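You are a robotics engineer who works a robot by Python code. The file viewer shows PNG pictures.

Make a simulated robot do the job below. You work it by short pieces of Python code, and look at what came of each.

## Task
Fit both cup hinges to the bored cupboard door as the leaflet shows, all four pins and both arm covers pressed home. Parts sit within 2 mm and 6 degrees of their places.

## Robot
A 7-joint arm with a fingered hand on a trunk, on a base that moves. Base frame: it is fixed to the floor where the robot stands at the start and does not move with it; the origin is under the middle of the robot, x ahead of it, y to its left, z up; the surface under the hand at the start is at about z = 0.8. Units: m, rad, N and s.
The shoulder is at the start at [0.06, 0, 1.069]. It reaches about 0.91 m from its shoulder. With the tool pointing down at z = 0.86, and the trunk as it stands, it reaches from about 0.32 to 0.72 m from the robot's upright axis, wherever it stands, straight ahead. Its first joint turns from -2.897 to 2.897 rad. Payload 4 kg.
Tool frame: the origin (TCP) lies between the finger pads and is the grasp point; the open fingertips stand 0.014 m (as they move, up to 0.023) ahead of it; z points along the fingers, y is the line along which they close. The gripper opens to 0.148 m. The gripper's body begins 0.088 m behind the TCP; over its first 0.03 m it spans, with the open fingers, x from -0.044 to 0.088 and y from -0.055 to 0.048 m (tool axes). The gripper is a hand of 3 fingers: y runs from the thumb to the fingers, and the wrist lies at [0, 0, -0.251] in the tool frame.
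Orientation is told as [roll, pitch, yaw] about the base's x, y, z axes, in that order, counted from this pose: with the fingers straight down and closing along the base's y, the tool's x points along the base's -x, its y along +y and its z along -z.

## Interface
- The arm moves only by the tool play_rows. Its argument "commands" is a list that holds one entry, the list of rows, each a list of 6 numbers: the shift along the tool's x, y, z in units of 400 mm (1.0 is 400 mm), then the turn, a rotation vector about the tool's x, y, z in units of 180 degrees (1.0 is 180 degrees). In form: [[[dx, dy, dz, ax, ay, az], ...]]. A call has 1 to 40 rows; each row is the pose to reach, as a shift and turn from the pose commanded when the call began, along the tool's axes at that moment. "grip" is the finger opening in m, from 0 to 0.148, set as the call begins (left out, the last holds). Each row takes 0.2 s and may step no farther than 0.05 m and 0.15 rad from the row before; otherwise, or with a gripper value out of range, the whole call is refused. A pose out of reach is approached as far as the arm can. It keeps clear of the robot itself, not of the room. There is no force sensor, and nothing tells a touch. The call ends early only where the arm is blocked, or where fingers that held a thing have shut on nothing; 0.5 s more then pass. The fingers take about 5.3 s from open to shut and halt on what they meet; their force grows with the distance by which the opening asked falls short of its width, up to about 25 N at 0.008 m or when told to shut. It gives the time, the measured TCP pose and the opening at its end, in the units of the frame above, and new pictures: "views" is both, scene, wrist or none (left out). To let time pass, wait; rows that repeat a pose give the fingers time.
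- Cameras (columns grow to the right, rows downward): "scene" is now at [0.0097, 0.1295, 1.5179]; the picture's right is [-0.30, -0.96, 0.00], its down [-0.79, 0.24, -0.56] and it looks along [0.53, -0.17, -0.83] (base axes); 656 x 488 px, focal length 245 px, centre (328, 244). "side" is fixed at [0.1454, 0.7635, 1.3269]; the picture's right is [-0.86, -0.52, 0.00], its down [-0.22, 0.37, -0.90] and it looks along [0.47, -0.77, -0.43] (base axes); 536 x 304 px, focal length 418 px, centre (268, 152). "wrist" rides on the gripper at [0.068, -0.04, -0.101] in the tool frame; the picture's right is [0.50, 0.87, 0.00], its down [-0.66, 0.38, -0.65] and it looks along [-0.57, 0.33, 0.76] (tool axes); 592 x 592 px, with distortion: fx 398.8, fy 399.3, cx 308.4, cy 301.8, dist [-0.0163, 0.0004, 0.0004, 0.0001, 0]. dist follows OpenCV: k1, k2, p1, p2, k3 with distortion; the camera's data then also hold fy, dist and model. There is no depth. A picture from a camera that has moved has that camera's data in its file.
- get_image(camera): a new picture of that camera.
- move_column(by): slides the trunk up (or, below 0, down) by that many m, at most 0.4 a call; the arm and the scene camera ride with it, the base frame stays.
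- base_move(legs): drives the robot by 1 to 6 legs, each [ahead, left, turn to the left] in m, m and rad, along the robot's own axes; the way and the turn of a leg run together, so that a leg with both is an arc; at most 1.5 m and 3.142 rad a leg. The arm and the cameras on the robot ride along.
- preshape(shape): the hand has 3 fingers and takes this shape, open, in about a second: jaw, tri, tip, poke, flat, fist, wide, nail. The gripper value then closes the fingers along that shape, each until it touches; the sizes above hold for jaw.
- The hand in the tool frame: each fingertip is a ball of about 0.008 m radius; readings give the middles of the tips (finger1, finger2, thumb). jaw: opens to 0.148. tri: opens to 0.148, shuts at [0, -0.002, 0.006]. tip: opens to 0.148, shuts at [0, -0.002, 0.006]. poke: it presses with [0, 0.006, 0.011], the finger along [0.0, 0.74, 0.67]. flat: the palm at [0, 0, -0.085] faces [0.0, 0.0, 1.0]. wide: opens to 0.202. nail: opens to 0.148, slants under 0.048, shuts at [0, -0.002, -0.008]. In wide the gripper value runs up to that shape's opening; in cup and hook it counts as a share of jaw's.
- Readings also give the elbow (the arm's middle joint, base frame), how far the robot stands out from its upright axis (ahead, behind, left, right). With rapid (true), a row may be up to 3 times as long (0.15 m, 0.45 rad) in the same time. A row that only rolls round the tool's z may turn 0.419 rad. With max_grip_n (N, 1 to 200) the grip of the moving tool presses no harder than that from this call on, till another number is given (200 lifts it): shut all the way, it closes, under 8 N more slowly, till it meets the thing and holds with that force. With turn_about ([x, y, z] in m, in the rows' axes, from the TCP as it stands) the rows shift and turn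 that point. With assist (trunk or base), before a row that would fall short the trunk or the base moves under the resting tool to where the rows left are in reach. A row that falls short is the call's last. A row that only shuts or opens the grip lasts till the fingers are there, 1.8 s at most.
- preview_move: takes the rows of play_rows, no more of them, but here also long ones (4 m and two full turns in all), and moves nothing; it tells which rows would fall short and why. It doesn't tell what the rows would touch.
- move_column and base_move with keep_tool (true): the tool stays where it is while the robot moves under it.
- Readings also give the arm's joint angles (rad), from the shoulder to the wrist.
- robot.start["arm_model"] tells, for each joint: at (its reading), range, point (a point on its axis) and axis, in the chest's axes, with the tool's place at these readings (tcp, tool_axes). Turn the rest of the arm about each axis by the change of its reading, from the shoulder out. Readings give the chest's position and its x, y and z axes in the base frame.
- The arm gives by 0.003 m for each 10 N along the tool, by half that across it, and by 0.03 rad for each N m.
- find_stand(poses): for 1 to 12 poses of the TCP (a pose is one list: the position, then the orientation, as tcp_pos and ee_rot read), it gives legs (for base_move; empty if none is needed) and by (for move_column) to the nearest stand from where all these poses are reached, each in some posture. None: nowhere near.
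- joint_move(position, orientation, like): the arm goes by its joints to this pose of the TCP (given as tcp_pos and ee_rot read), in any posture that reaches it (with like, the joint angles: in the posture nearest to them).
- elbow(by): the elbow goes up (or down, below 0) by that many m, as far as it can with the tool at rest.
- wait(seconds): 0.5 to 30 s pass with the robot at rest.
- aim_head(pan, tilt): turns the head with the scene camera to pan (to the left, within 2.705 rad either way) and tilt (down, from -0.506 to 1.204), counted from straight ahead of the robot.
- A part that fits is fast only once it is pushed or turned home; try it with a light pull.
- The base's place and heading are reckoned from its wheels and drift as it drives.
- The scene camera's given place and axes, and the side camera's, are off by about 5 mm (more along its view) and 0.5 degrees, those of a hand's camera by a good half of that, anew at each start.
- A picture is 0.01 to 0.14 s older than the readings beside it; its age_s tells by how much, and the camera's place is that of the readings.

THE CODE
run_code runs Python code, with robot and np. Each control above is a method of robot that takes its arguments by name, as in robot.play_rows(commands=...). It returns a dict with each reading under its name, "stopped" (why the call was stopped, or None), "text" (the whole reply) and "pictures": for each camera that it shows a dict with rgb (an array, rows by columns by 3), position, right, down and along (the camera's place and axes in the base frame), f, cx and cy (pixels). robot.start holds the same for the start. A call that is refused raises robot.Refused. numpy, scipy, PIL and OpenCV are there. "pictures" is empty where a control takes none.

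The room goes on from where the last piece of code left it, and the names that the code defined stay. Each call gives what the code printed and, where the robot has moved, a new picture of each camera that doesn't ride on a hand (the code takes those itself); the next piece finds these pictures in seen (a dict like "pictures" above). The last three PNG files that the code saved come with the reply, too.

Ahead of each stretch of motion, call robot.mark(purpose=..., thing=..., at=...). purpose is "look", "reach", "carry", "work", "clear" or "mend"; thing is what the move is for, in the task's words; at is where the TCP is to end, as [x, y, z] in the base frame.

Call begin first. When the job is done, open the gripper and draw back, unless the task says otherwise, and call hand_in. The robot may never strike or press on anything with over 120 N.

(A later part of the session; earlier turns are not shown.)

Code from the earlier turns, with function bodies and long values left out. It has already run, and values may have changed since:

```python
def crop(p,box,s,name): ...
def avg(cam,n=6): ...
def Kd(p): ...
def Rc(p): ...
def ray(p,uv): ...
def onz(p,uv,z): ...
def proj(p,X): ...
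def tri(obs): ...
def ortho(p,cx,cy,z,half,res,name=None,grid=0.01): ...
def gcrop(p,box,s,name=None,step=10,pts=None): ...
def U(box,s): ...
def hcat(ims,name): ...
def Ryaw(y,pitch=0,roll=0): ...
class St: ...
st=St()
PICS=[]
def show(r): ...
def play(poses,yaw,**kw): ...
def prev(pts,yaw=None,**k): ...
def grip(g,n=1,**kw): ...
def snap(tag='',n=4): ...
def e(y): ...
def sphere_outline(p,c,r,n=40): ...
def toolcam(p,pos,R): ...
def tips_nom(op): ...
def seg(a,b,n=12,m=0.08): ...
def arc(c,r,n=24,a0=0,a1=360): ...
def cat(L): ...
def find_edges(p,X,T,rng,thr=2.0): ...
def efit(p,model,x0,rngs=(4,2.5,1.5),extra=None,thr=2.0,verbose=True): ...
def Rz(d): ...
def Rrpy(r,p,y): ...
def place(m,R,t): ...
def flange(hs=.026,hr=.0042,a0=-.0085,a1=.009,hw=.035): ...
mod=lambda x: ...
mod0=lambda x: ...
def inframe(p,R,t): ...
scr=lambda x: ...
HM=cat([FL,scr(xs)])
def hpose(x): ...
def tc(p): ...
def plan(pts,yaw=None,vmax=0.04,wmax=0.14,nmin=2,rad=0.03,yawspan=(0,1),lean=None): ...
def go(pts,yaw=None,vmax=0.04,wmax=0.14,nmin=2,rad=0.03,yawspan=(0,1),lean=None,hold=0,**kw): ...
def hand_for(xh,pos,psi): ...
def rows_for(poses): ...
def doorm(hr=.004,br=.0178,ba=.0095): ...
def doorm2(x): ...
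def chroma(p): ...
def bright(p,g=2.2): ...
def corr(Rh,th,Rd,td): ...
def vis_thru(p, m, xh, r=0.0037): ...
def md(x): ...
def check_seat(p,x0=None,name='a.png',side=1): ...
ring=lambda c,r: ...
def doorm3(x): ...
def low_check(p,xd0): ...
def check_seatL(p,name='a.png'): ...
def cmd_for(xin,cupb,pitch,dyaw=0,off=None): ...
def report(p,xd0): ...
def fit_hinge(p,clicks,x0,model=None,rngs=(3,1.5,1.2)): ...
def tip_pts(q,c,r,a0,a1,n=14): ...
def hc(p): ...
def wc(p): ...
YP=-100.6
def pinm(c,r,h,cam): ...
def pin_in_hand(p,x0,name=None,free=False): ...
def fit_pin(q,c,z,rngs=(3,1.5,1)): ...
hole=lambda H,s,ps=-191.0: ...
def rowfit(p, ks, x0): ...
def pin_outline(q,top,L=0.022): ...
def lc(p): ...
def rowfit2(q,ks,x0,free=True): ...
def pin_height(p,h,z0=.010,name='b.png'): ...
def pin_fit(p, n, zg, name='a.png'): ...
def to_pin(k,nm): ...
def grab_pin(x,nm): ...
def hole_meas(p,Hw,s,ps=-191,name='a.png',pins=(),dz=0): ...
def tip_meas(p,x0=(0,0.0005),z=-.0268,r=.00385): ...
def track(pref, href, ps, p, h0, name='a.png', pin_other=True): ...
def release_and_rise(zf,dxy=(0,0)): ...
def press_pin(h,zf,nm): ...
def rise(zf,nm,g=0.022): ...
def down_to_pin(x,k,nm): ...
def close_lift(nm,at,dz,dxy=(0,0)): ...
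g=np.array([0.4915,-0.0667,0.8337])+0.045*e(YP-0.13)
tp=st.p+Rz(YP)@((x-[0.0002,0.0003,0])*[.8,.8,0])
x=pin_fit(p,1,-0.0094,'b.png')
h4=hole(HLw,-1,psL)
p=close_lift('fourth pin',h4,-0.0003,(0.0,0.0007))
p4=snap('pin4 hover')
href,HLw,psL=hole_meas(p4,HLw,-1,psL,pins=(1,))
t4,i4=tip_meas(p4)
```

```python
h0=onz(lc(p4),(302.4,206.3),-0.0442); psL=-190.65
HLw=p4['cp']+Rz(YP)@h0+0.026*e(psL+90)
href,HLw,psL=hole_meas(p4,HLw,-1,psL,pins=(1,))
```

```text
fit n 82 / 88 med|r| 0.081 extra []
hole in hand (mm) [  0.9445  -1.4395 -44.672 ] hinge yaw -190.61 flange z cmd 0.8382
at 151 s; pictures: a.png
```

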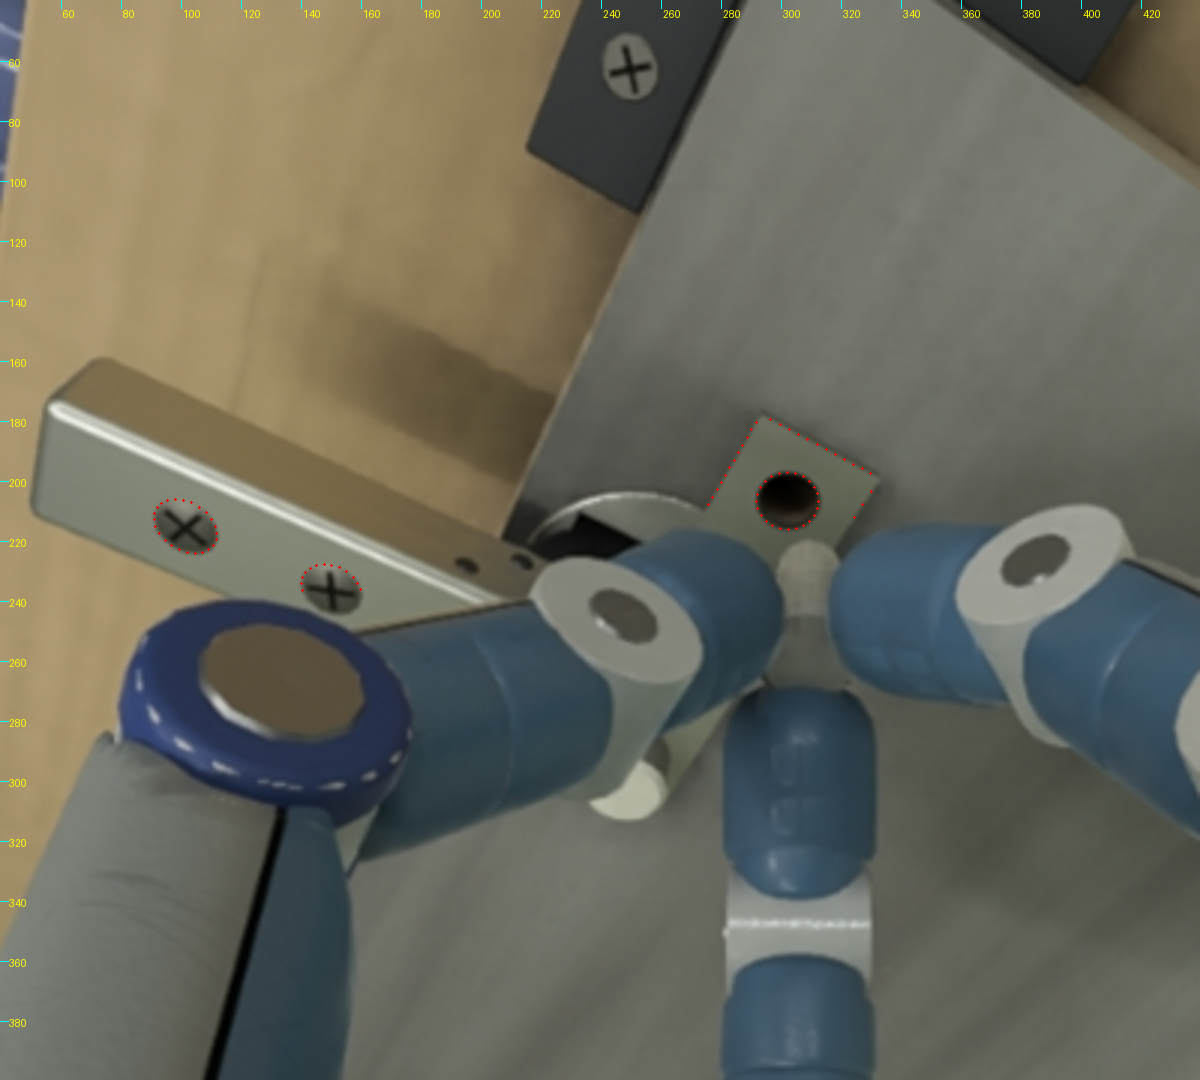

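```python
TIP=np.array([-0.00035,0.0011,0])
tp=st.p+Rz(YP)@((href-TIP)*[.85,.85,1])+[0,0,0.0325]
r=go([tp+[0,0,0.004],tp],vmax=0.004,rad=0.002)
p=snap('pin4 low'); h=track(p4,href,psL,p,TIP+[0,0,-.033])
t4,i4=tip_meas(p,t4[:2]); i4.save('b.png')
```

```text
t 152.1 stopped None 
 cmd [0.476  0.5076 0.8707] -100.6 tcp [0.4756, 0.5072, 0.8693] d(mm) [-0.4 -0.4 -1.4] rot [  -0.11   -0.17 -100.67] open 0.008 
 tips [[0.011, 0.0064, 0.0062], [-0.0101, 0.0059, 0.0065], [-0.0002, -0.0112, 0.0061]] 
 q [-0.981, 0.876, -0.311, 1.281, 0.276, 1.028, 0.817] elbow [0.2463, 0.3273, 1.259] chest [0.0176, 0.0988, 1.0675]
pic 64 cam in cmd tool [ 0.0677 -0.0406 -0.0988] rot [-0.0006 -0.0011  0.0009]
  fit n 105 / 112 med|r| 0.108 extra [-0.58]
hole in hand (mm) [ -1.1282   1.5838 -32.2072] dyaw -0.29 flange z cmd 0.8385
  fit n 20 / 20 med|r| 0.088 extra []
tip in hand [-0.7801  0.9342]
at 152 s; pictures: scene, side, a.png, b.png
```

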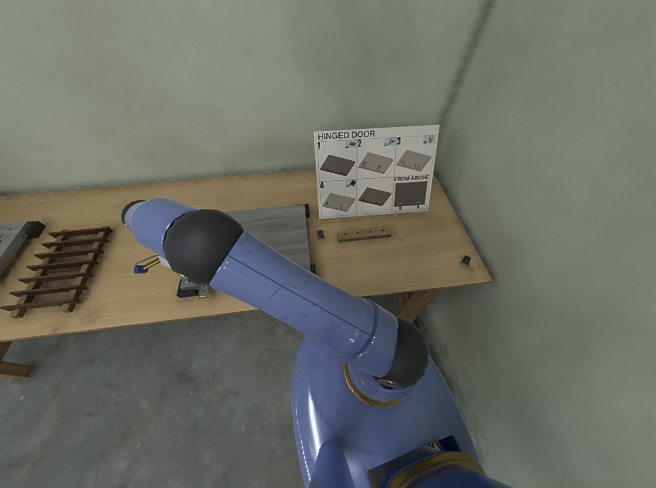

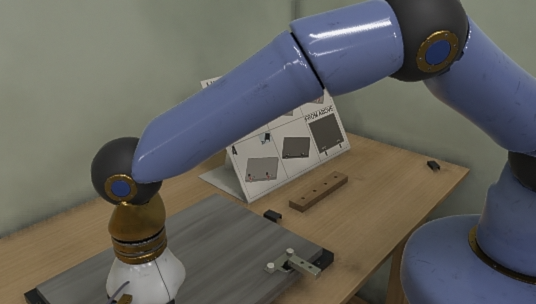

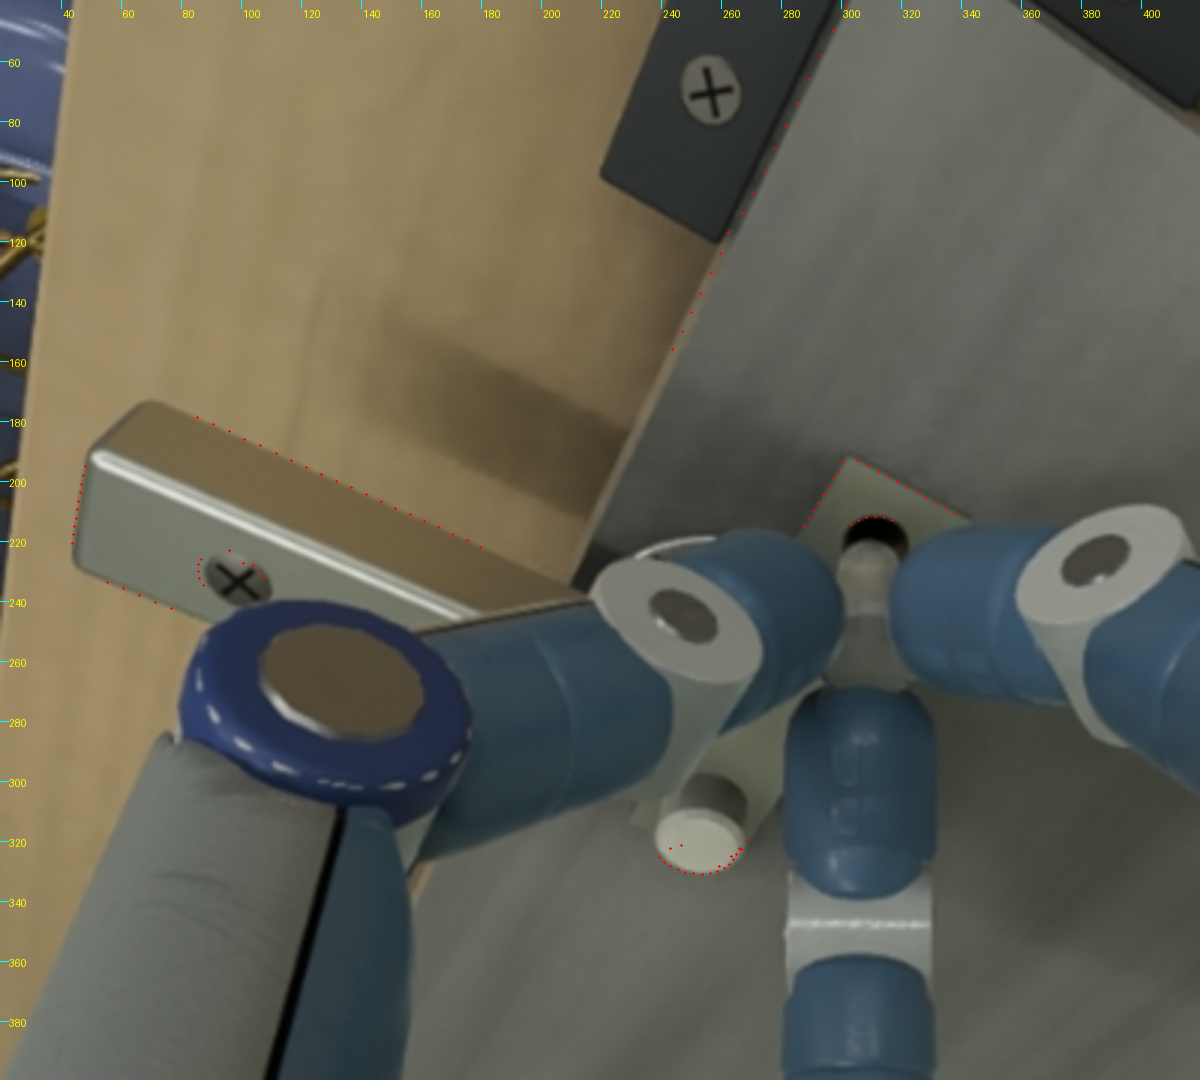

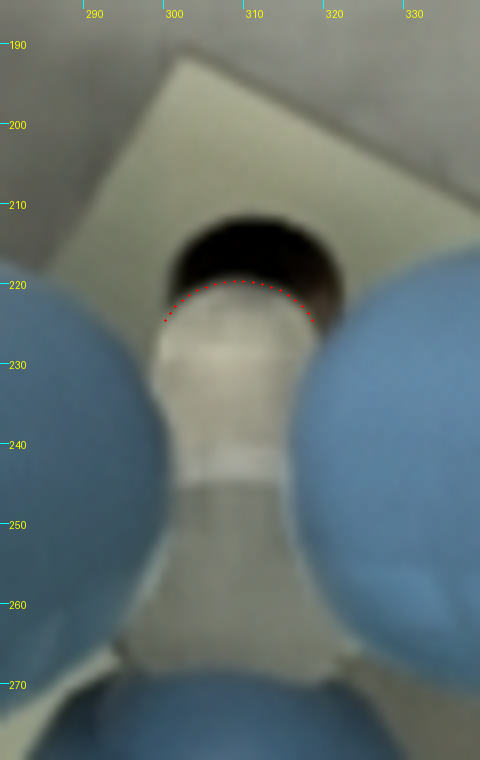

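```python
tp=st.p+Rz(YP)@[-0.0005,0.0001,0]+[0,0,h[2]+0.0245]
r=go([tp+[0,0,0.0065],tp],vmax=0.002,rad=0.001)
p2=snap('pin4 started'); h=track(p4,href,psL,p2,TIP+[0,0,-.0258])
hcat([gcrop(bright(p_,1.6),(283,200,335,280),10,None,10) for p_ in (PICS[55],p,p2)],'b.png')
```

```text
t 153.6 stopped None 
 cmd [0.4762 0.508  0.863 ] -100.6 tcp [0.4763, 0.5073, 0.8622] d(mm) [ 0.1 -0.7 -0.8] rot [  -0.11   -0.06 -100.67] open 0.0081 
 tips [[0.011, 0.0064, 0.0062], [-0.0101, 0.0059, 0.0065], [-0.0002, -0.0112, 0.0061]] 
 q [-0.979, 0.888, -0.307, 1.281, 0.278, 1.016, 0.817] elbow [0.2479, 0.3286, 1.2527] chest [0.0175, 0.0986, 1.0676]
pic 65 cam in cmd tool [ 0.068  -0.0394 -0.1   ] rot [-0.0023 -0.0022  0.0011]
  fit n 86 / 95 med|r| 0.197 extra [-0.6]
hole in hand (mm) [ -0.3552   1.5019 -25.3193] dyaw -0.30 flange z cmd 0.8377
at 154 s; pictures: scene, side, a.png, b.png
```

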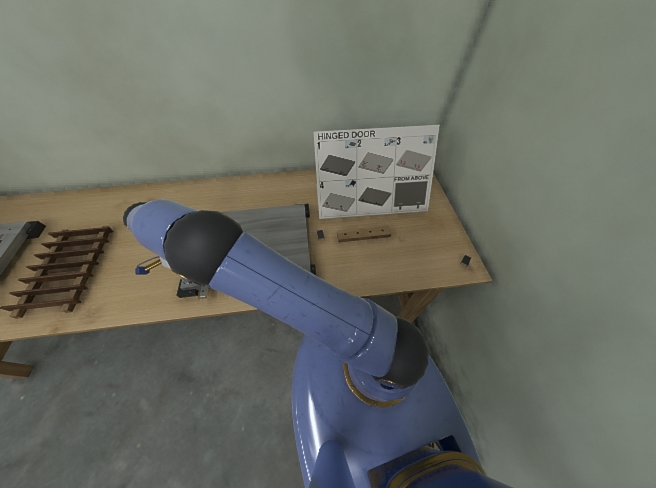

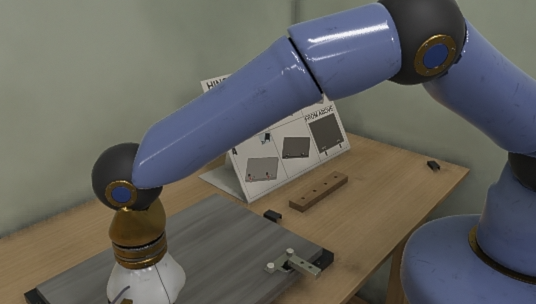

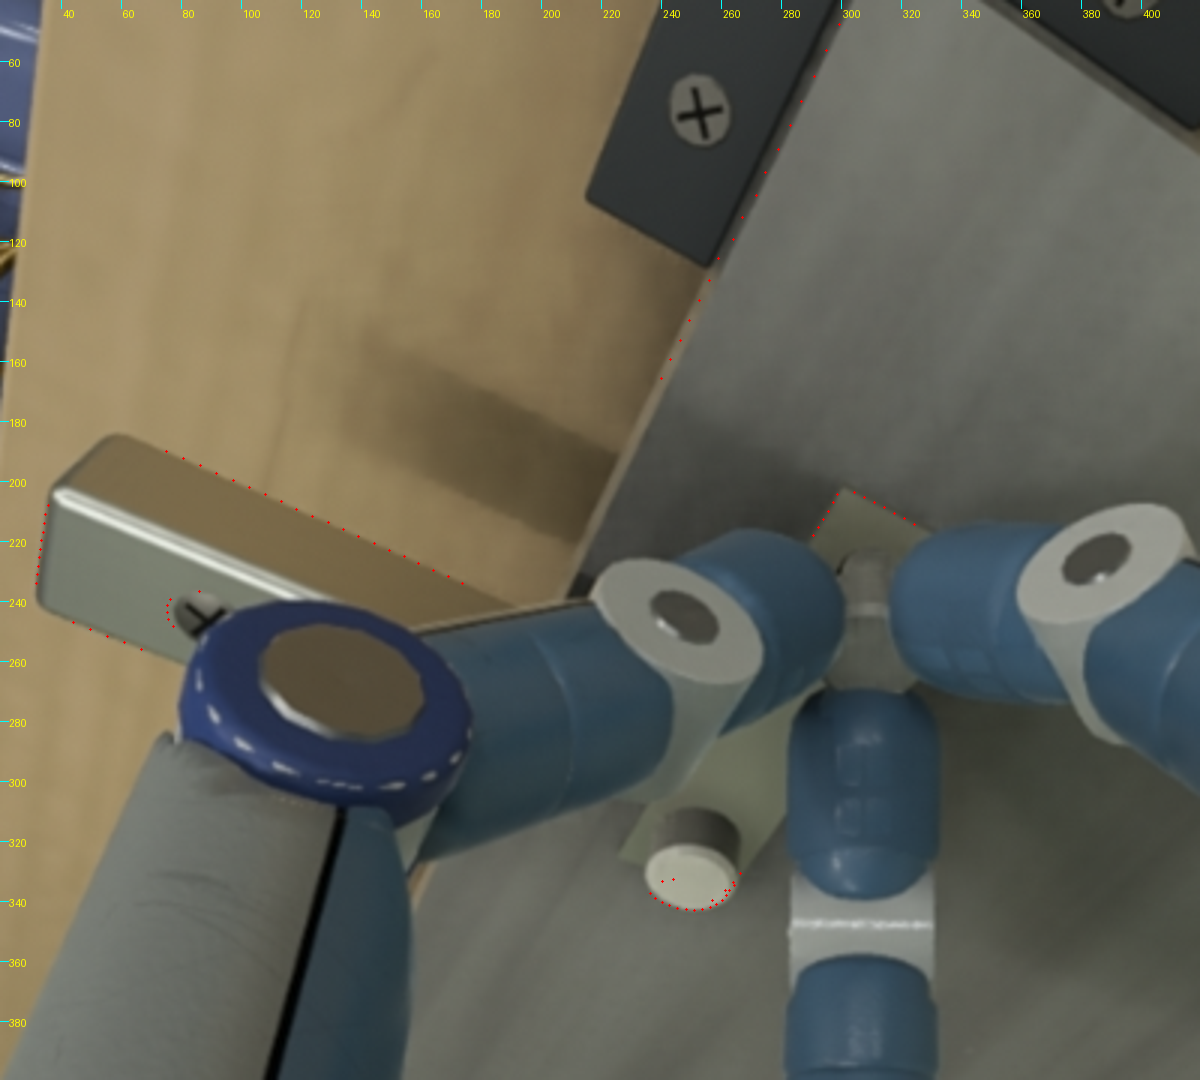

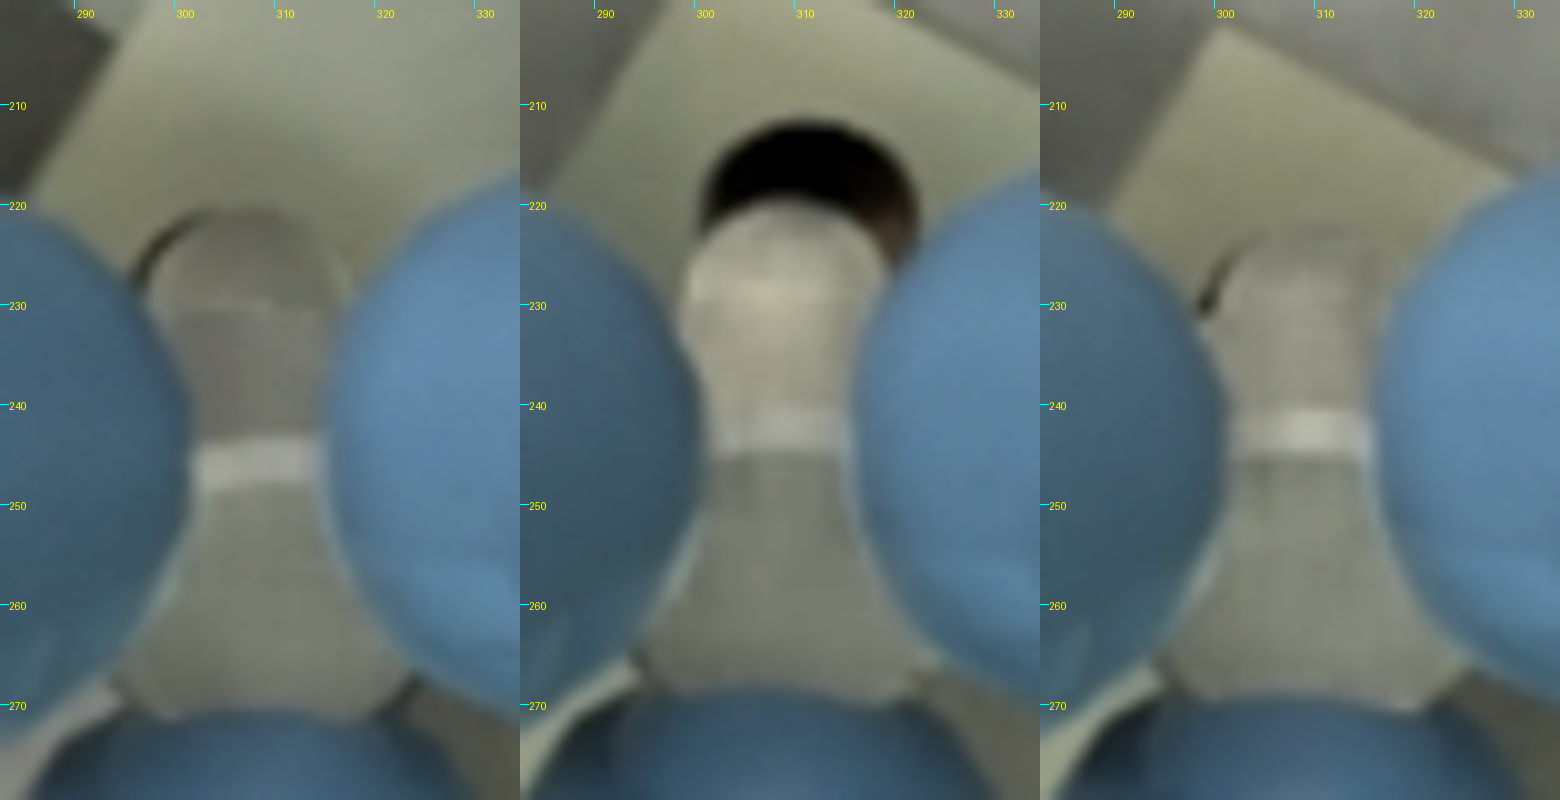

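```python
t=st.p+Rz(YP)@[-0.0002,0.0007,0]+[0,0,-0.008]
robot.mark(purpose='work',thing='fourth pin',at=t.tolist())
go([t],vmax=0.002)
release_and_rise(0.8377)
p=snap('pin4 set'); h=track(p4,href,psL,p,np.array([0,.0005,-.033])); pin_height(p,h,.012)
```

```text
t 155.3 stopped None 
 cmd [0.4769 0.5081 0.855 ] -100.6 tcp [0.4768, 0.5069, 0.8572] d(mm) [-0.1 -1.2  2.2] rot [   0.06    0.   -100.61] open 0.0083 
 tips [[0.011, 0.0064, 0.0062], [-0.0101, 0.0059, 0.0065], [-0.0002, -0.0112, 0.0061]] 
 q [-0.976, 0.895, -0.305, 1.283, 0.279, 1.004, 0.813] elbow [0.2469, 0.3282, 1.2506] chest [0.0172, 0.0985, 1.0675]
t 158.1 stopped None 
 cmd [0.4769 0.5081 0.8707] -100.6 tcp [0.477, 0.5074, 0.8691] d(mm) [ 0.1 -0.7 -1.6] rot [  -0.11   -0.06 -100.78] open 0.0175 
 tips [[0.0155, 0.0079, 0.0053], [-0.0152, 0.0086, 0.0059], [0.0, -0.017, 0.006]] 
 q [-0.977, 0.876, -0.309, 1.279, 0.274, 1.028, 0.819] elbow [0.2447, 0.326, 1.2574] chest [0.0176, 0.0988, 1.0675]
pic 66 cam in cmd tool [ 0.0676 -0.0408 -0.0982] rot [-0.0017 -0.0022  0.0003]
  fit n 101 / 107 med|r| 0.176 extra [-0.53]
hole in hand (mm) [ -1.0773   0.6407 -31.9101] dyaw -0.27 flange z cmd 0.8388
  fit n 31 / 32 med|r| 0.44 extra []
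pin top over flange 13.15 mm, sideways 0.47 mm
at 158 s; pictures: scene, side, a.png, b.png
```

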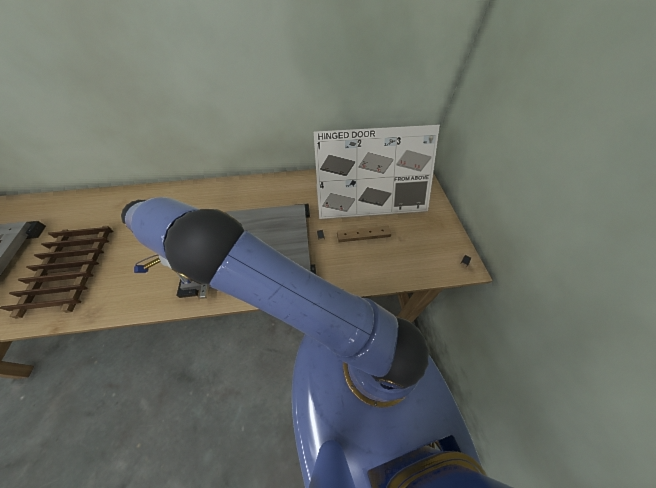

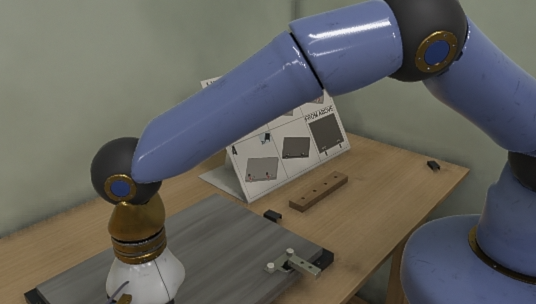

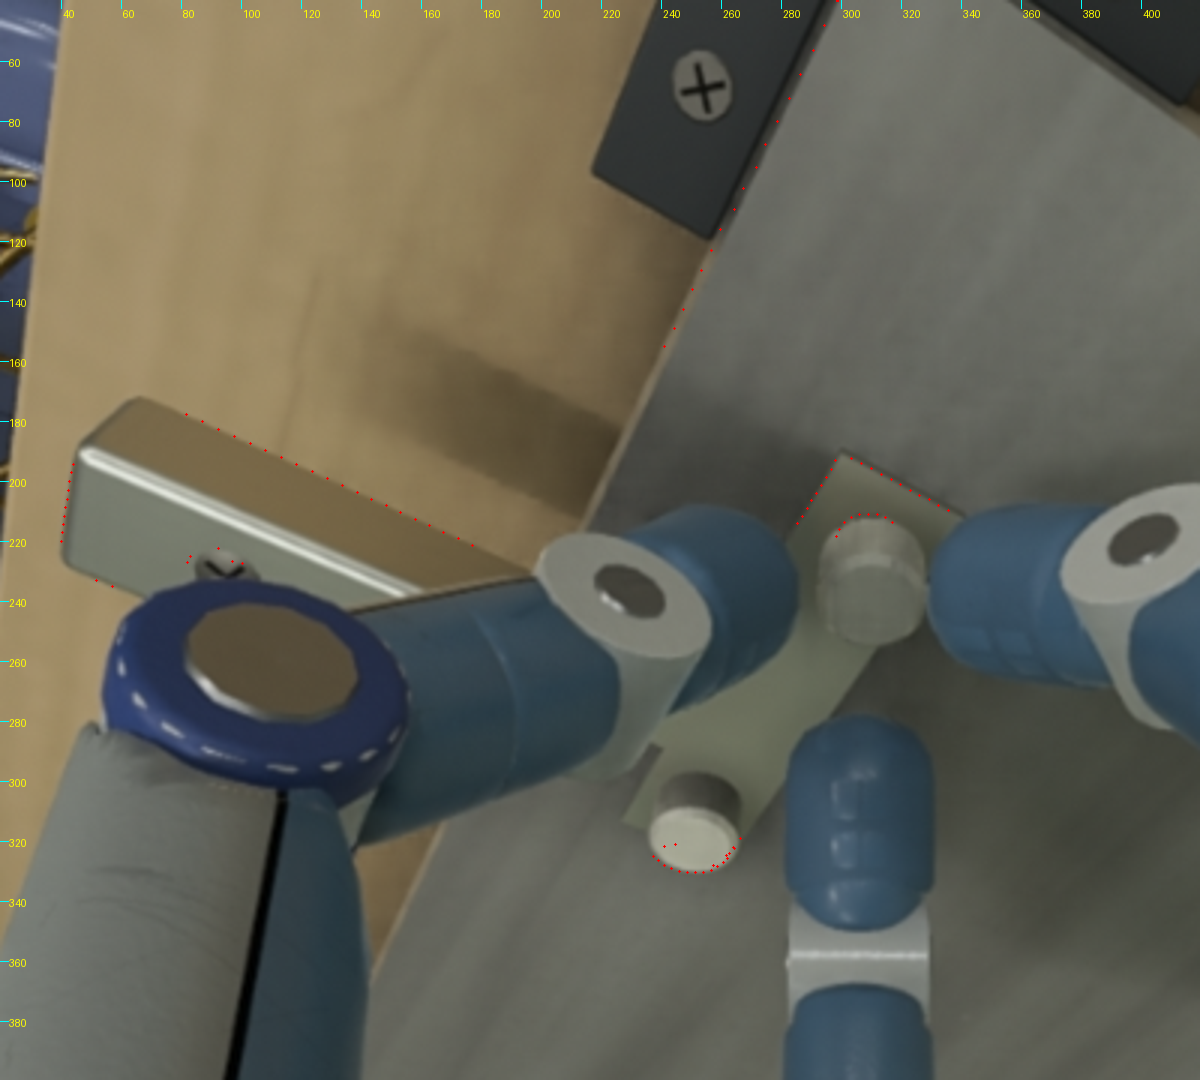

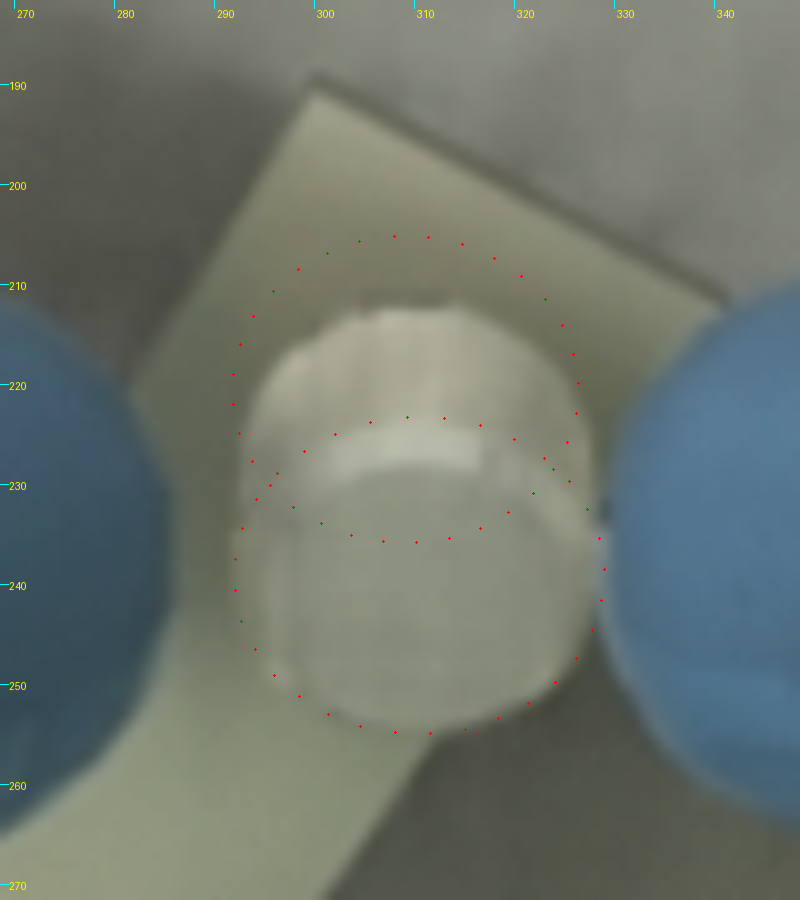

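```python
press_pin(h,0.8375,'fourth pin')
p=rise(0.8375,'fourth pin',0.03)
h=track(p4,href,psL,p,np.array([0,.0005,-.054])); pin_height(p,h,.008)
```

```text
t 161.4 stopped None 
 cmd [0.4776 0.5094 0.846 ] -100.6 tcp [0.4788, 0.5075, 0.8597] d(mm) [ 1.2 -1.9 13.7] rot [   0.52    0.17 -100.67] open 0.0 
 tips [[0.0075, 0.0031, 0.0061], [-0.0062, 0.003, 0.0056], [0.0001, -0.0059, 0.0057]] 
 q [-0.99, 0.904, -0.33, 1.271, 0.3, 1.012, 0.803] elbow [0.2445, 0.33, 1.2491] chest [0.0178, 0.0973, 1.0688]
hand over flange under load (mm) 22.199999999999996
t 163.1 stopped None 
 cmd [0.4776 0.5094 0.8925] -100.6 tcp [0.4783, 0.5103, 0.8899] d(mm) [ 0.7  0.9 -2.6] rot [   0.     -0.17 -100.73] open 0.0294 
 tips [[0.0213, 0.0127, 0.0057], [-0.0208, 0.0121, 0.0061], [-0.0005, -0.023, 0.0056]] 
 q [-0.993, 0.855, -0.337, 1.253, 0.283, 1.082, 0.815] elbow [0.2376, 0.3234, 1.2644] chest [0.0168, 0.0998, 1.0677]
pic 67 cam in cmd tool [ 0.0673 -0.0399 -0.0991] rot [-0.0002 -0.0026  0.0012]
  fit n 120 / 144 med|r| 0.129 extra [0.07]
hole in hand (mm) [  0.8403   0.2747 -54.88  ] dyaw 0.04 flange z cmd 0.8376
  fit n 32 / 32 med|r| 0.216 extra []
pin top over flange 7.08 mm, sideways 0.18 mm
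at 163 s; pictures: scene, side, a.png, b.png
```

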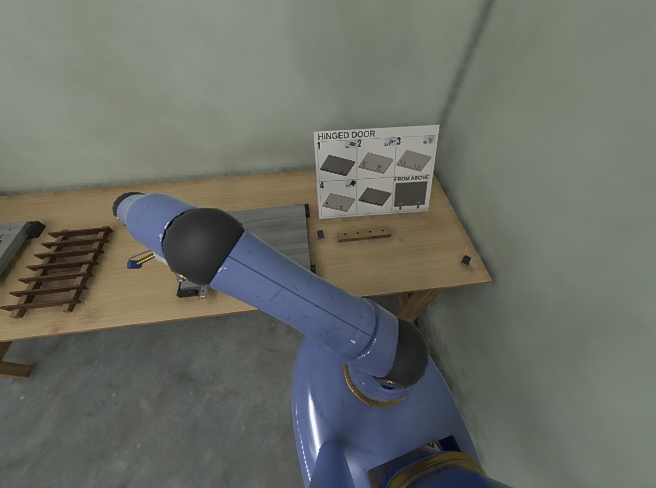

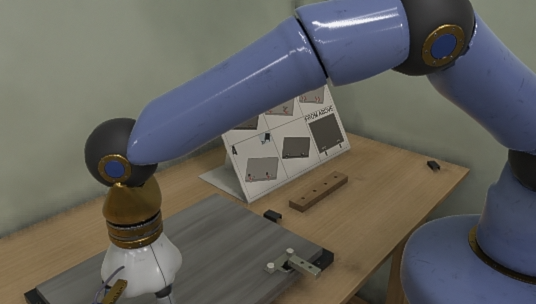

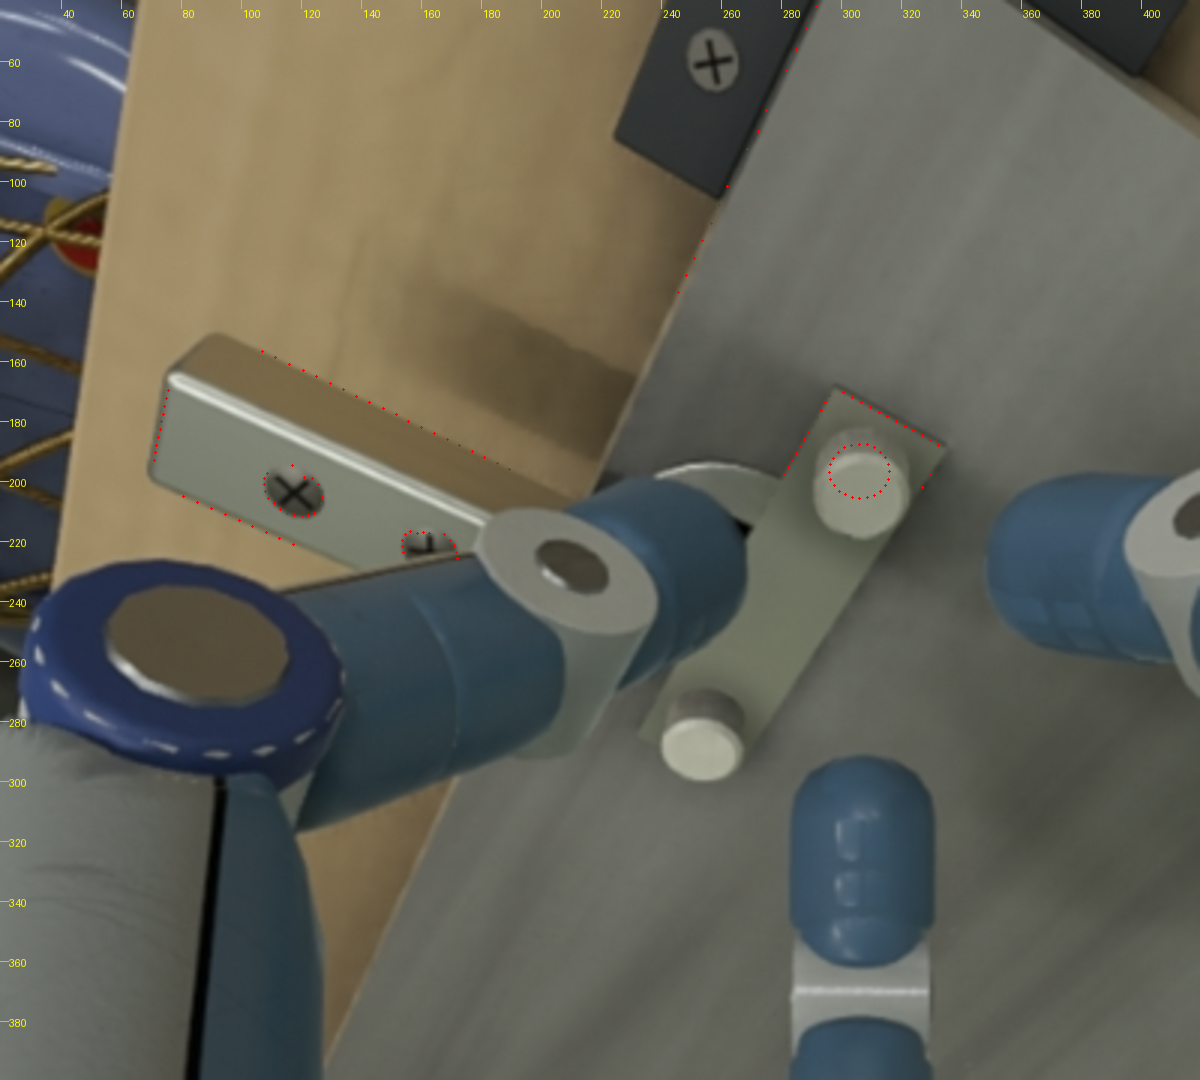

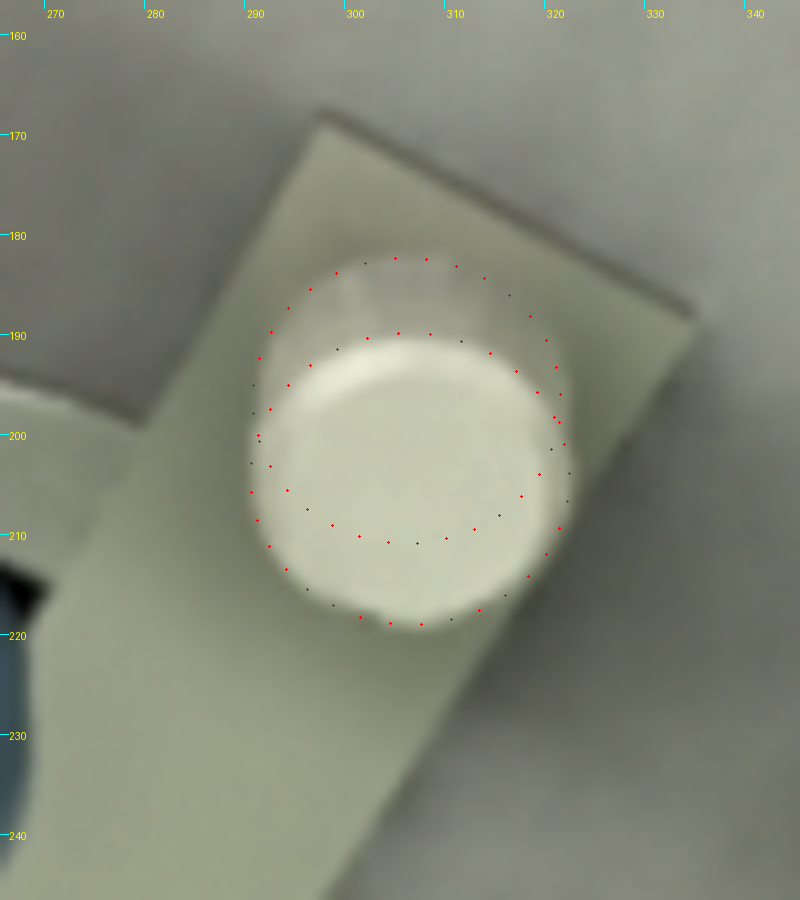

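```python
gcrop(PICS[0],(0,0,592,592),2,'a.png',40)
```

```text
at 163 s; pictures: a.png
```

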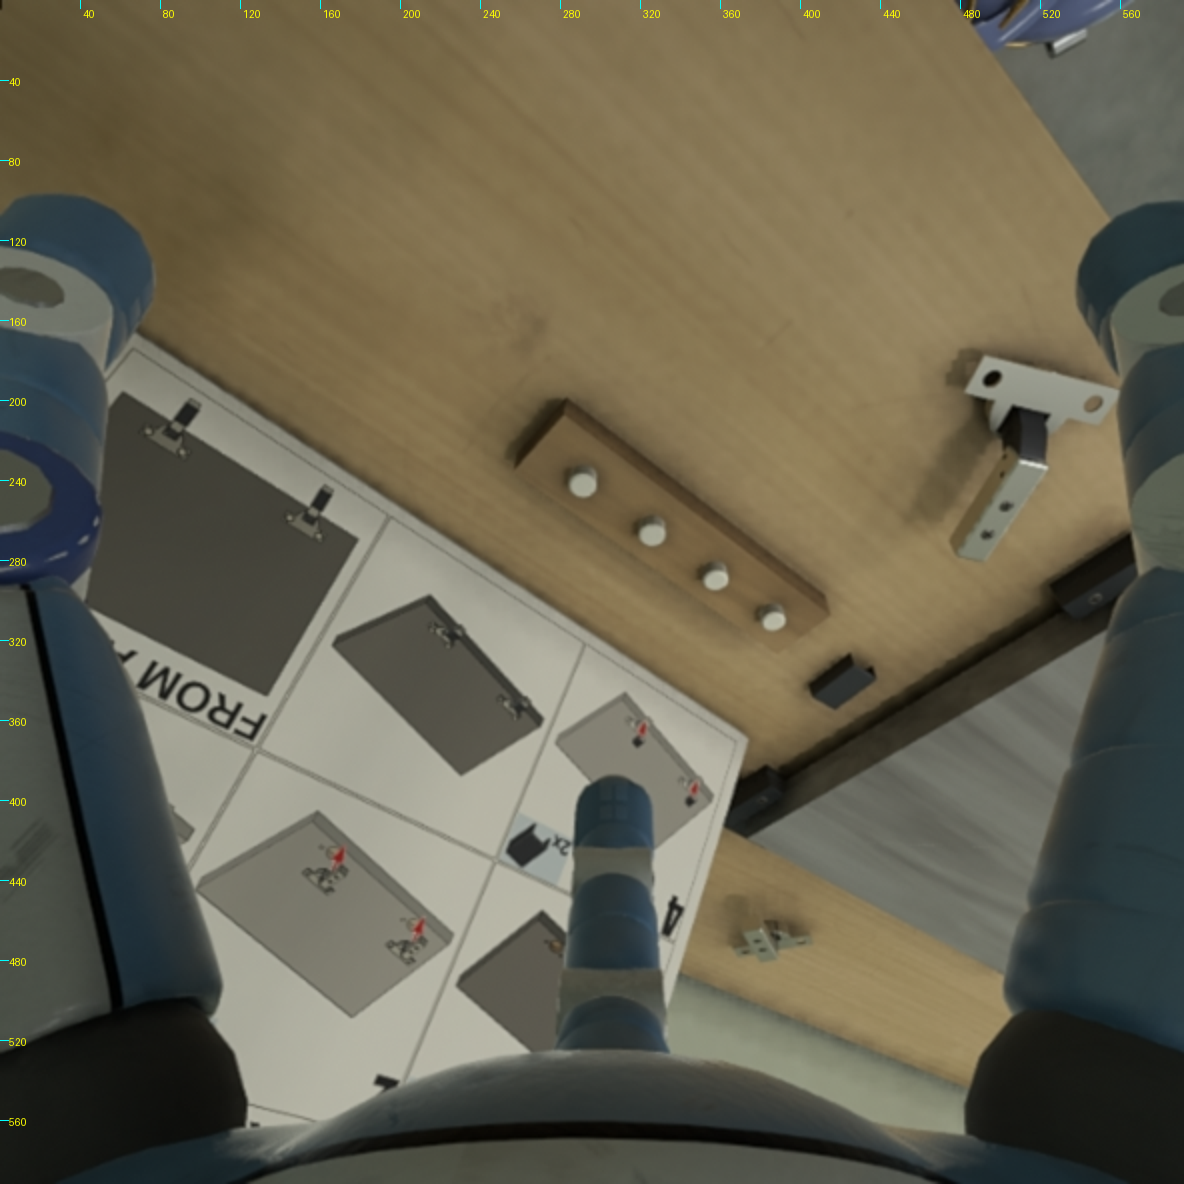

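```python
P0=PICS[0]
hcat([gcrop(bright(P0,1.8),(64,192,108,236),16,None,5),gcrop(bright(P0,1.6),(136,234,180,278),16,None,5)],'a.png')
hcat([gcrop(bright(P0,2.0),(398,320,444,362),16,None,5),gcrop(bright(P0,1.4),(246,402,292,444),16,None,5)],'b.png')
ims=[]
for i in (1,2,3,9,26):
    p=PICS[i]; q=wc(p); c=proj(q,[0.5356,0.1019,0.805])[0].astype(int); print(i,c,q['position'],p['tag'])
    ims.append(gcrop(bright(p,2.2),(c[0]-40,c[1]-40,c[0]+40,c[1]+40),4,None,10))
hcat(ims,'c.png')
```

```text
1 [182 360] [0.3288 0.0134 0.9855] h1 above
2 [161 417] [0.3293 0.0123 0.9393] h1 gripped
3 [166 400] [0.3292 0.0122 0.9512] h1 lifted
9 [186 404] [0.6242 0.2945 1.0309] after base
26 [388 379] [0.4049 0.3012 0.9855] pin1 hover
at 163 s; pictures: a.png, b.png, c.png
```

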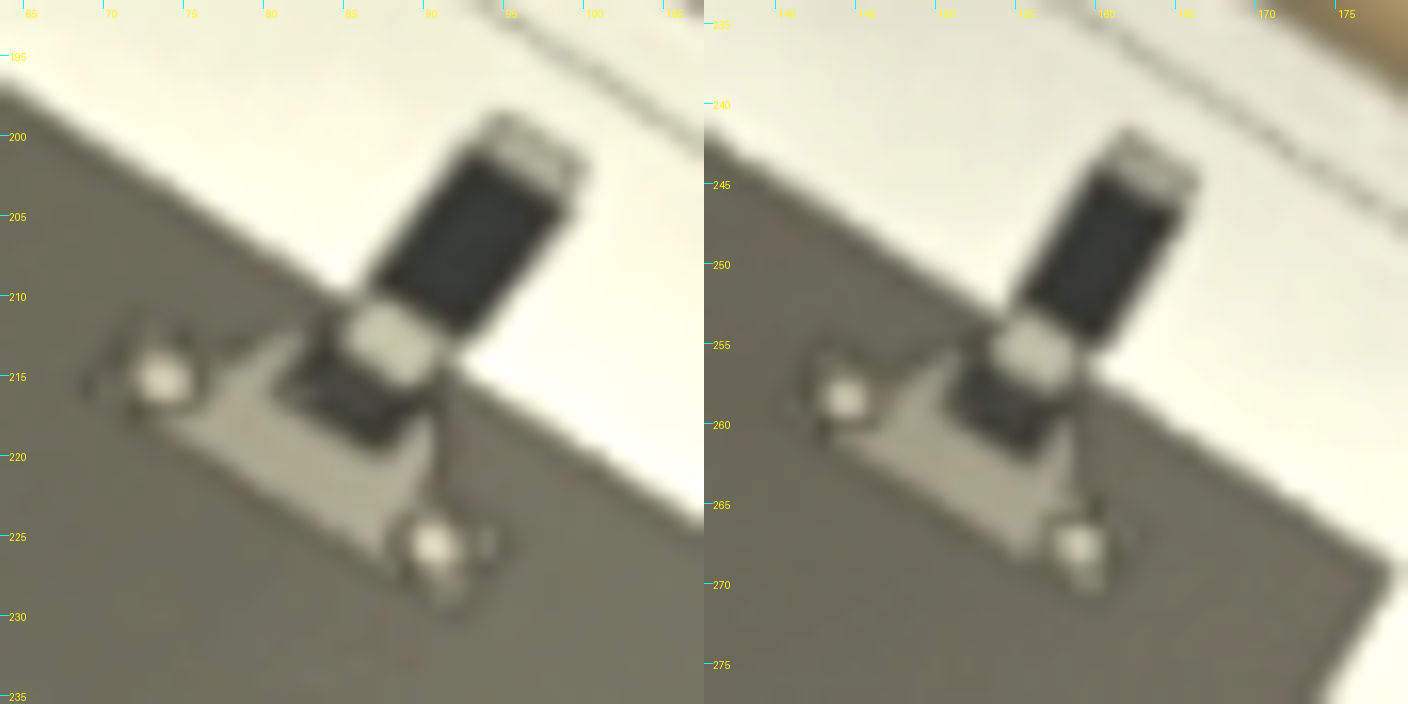

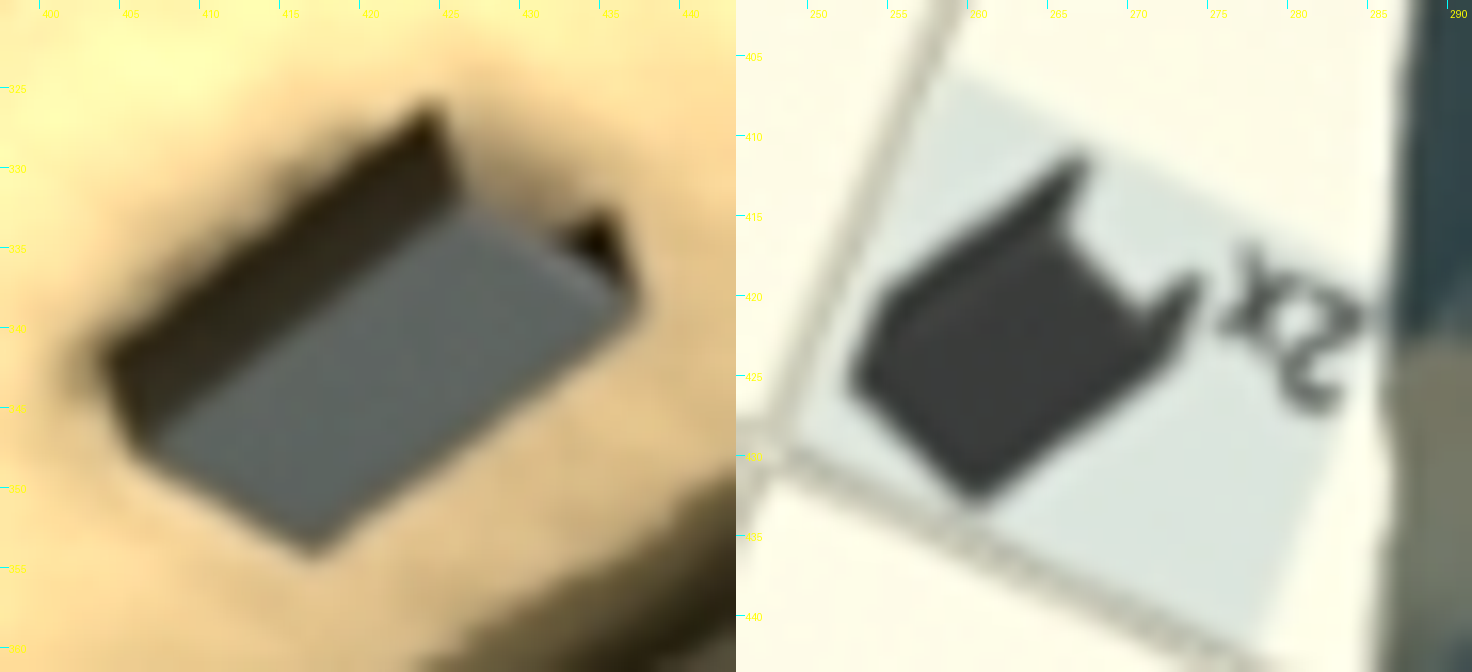

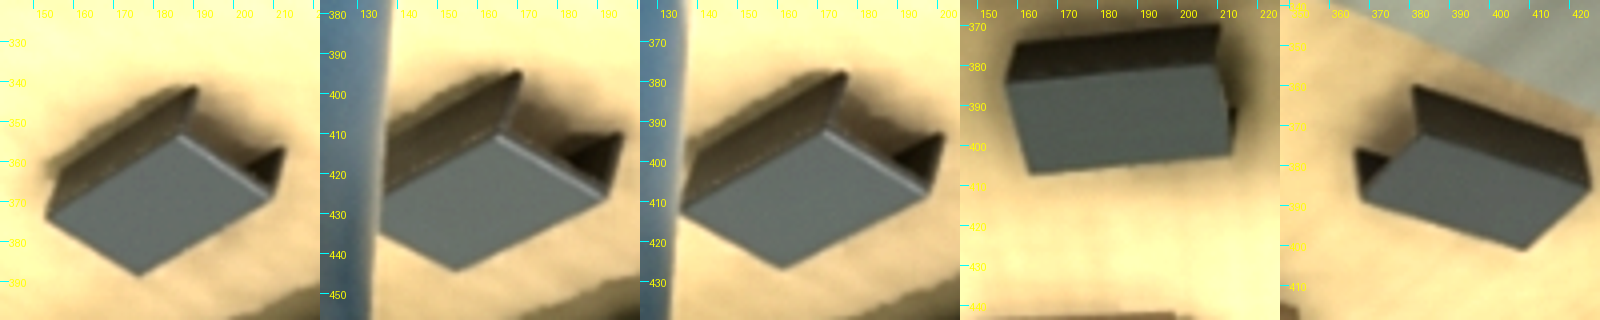

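```python
ims=[]
for i,c in ((1,(182,362)),(3,(168,402)),(9,(186,390)),(26,(395,382))):
    p=PICS[i]
    ims.append(gcrop(bright(p,2.0),(c[0]-40,c[1]-32,c[0]+40,c[1]+32),10,None,5))
hcat(ims[:2],'a.png'); hcat(ims[2:],'b.png')
gcrop(bright(P0,1.4),(30,160,210,380),6,'c.png',10)
print(HM[0].shape)
```

```text
(166, 3)
at 163 s; pictures: a.png, b.png, c.png
```

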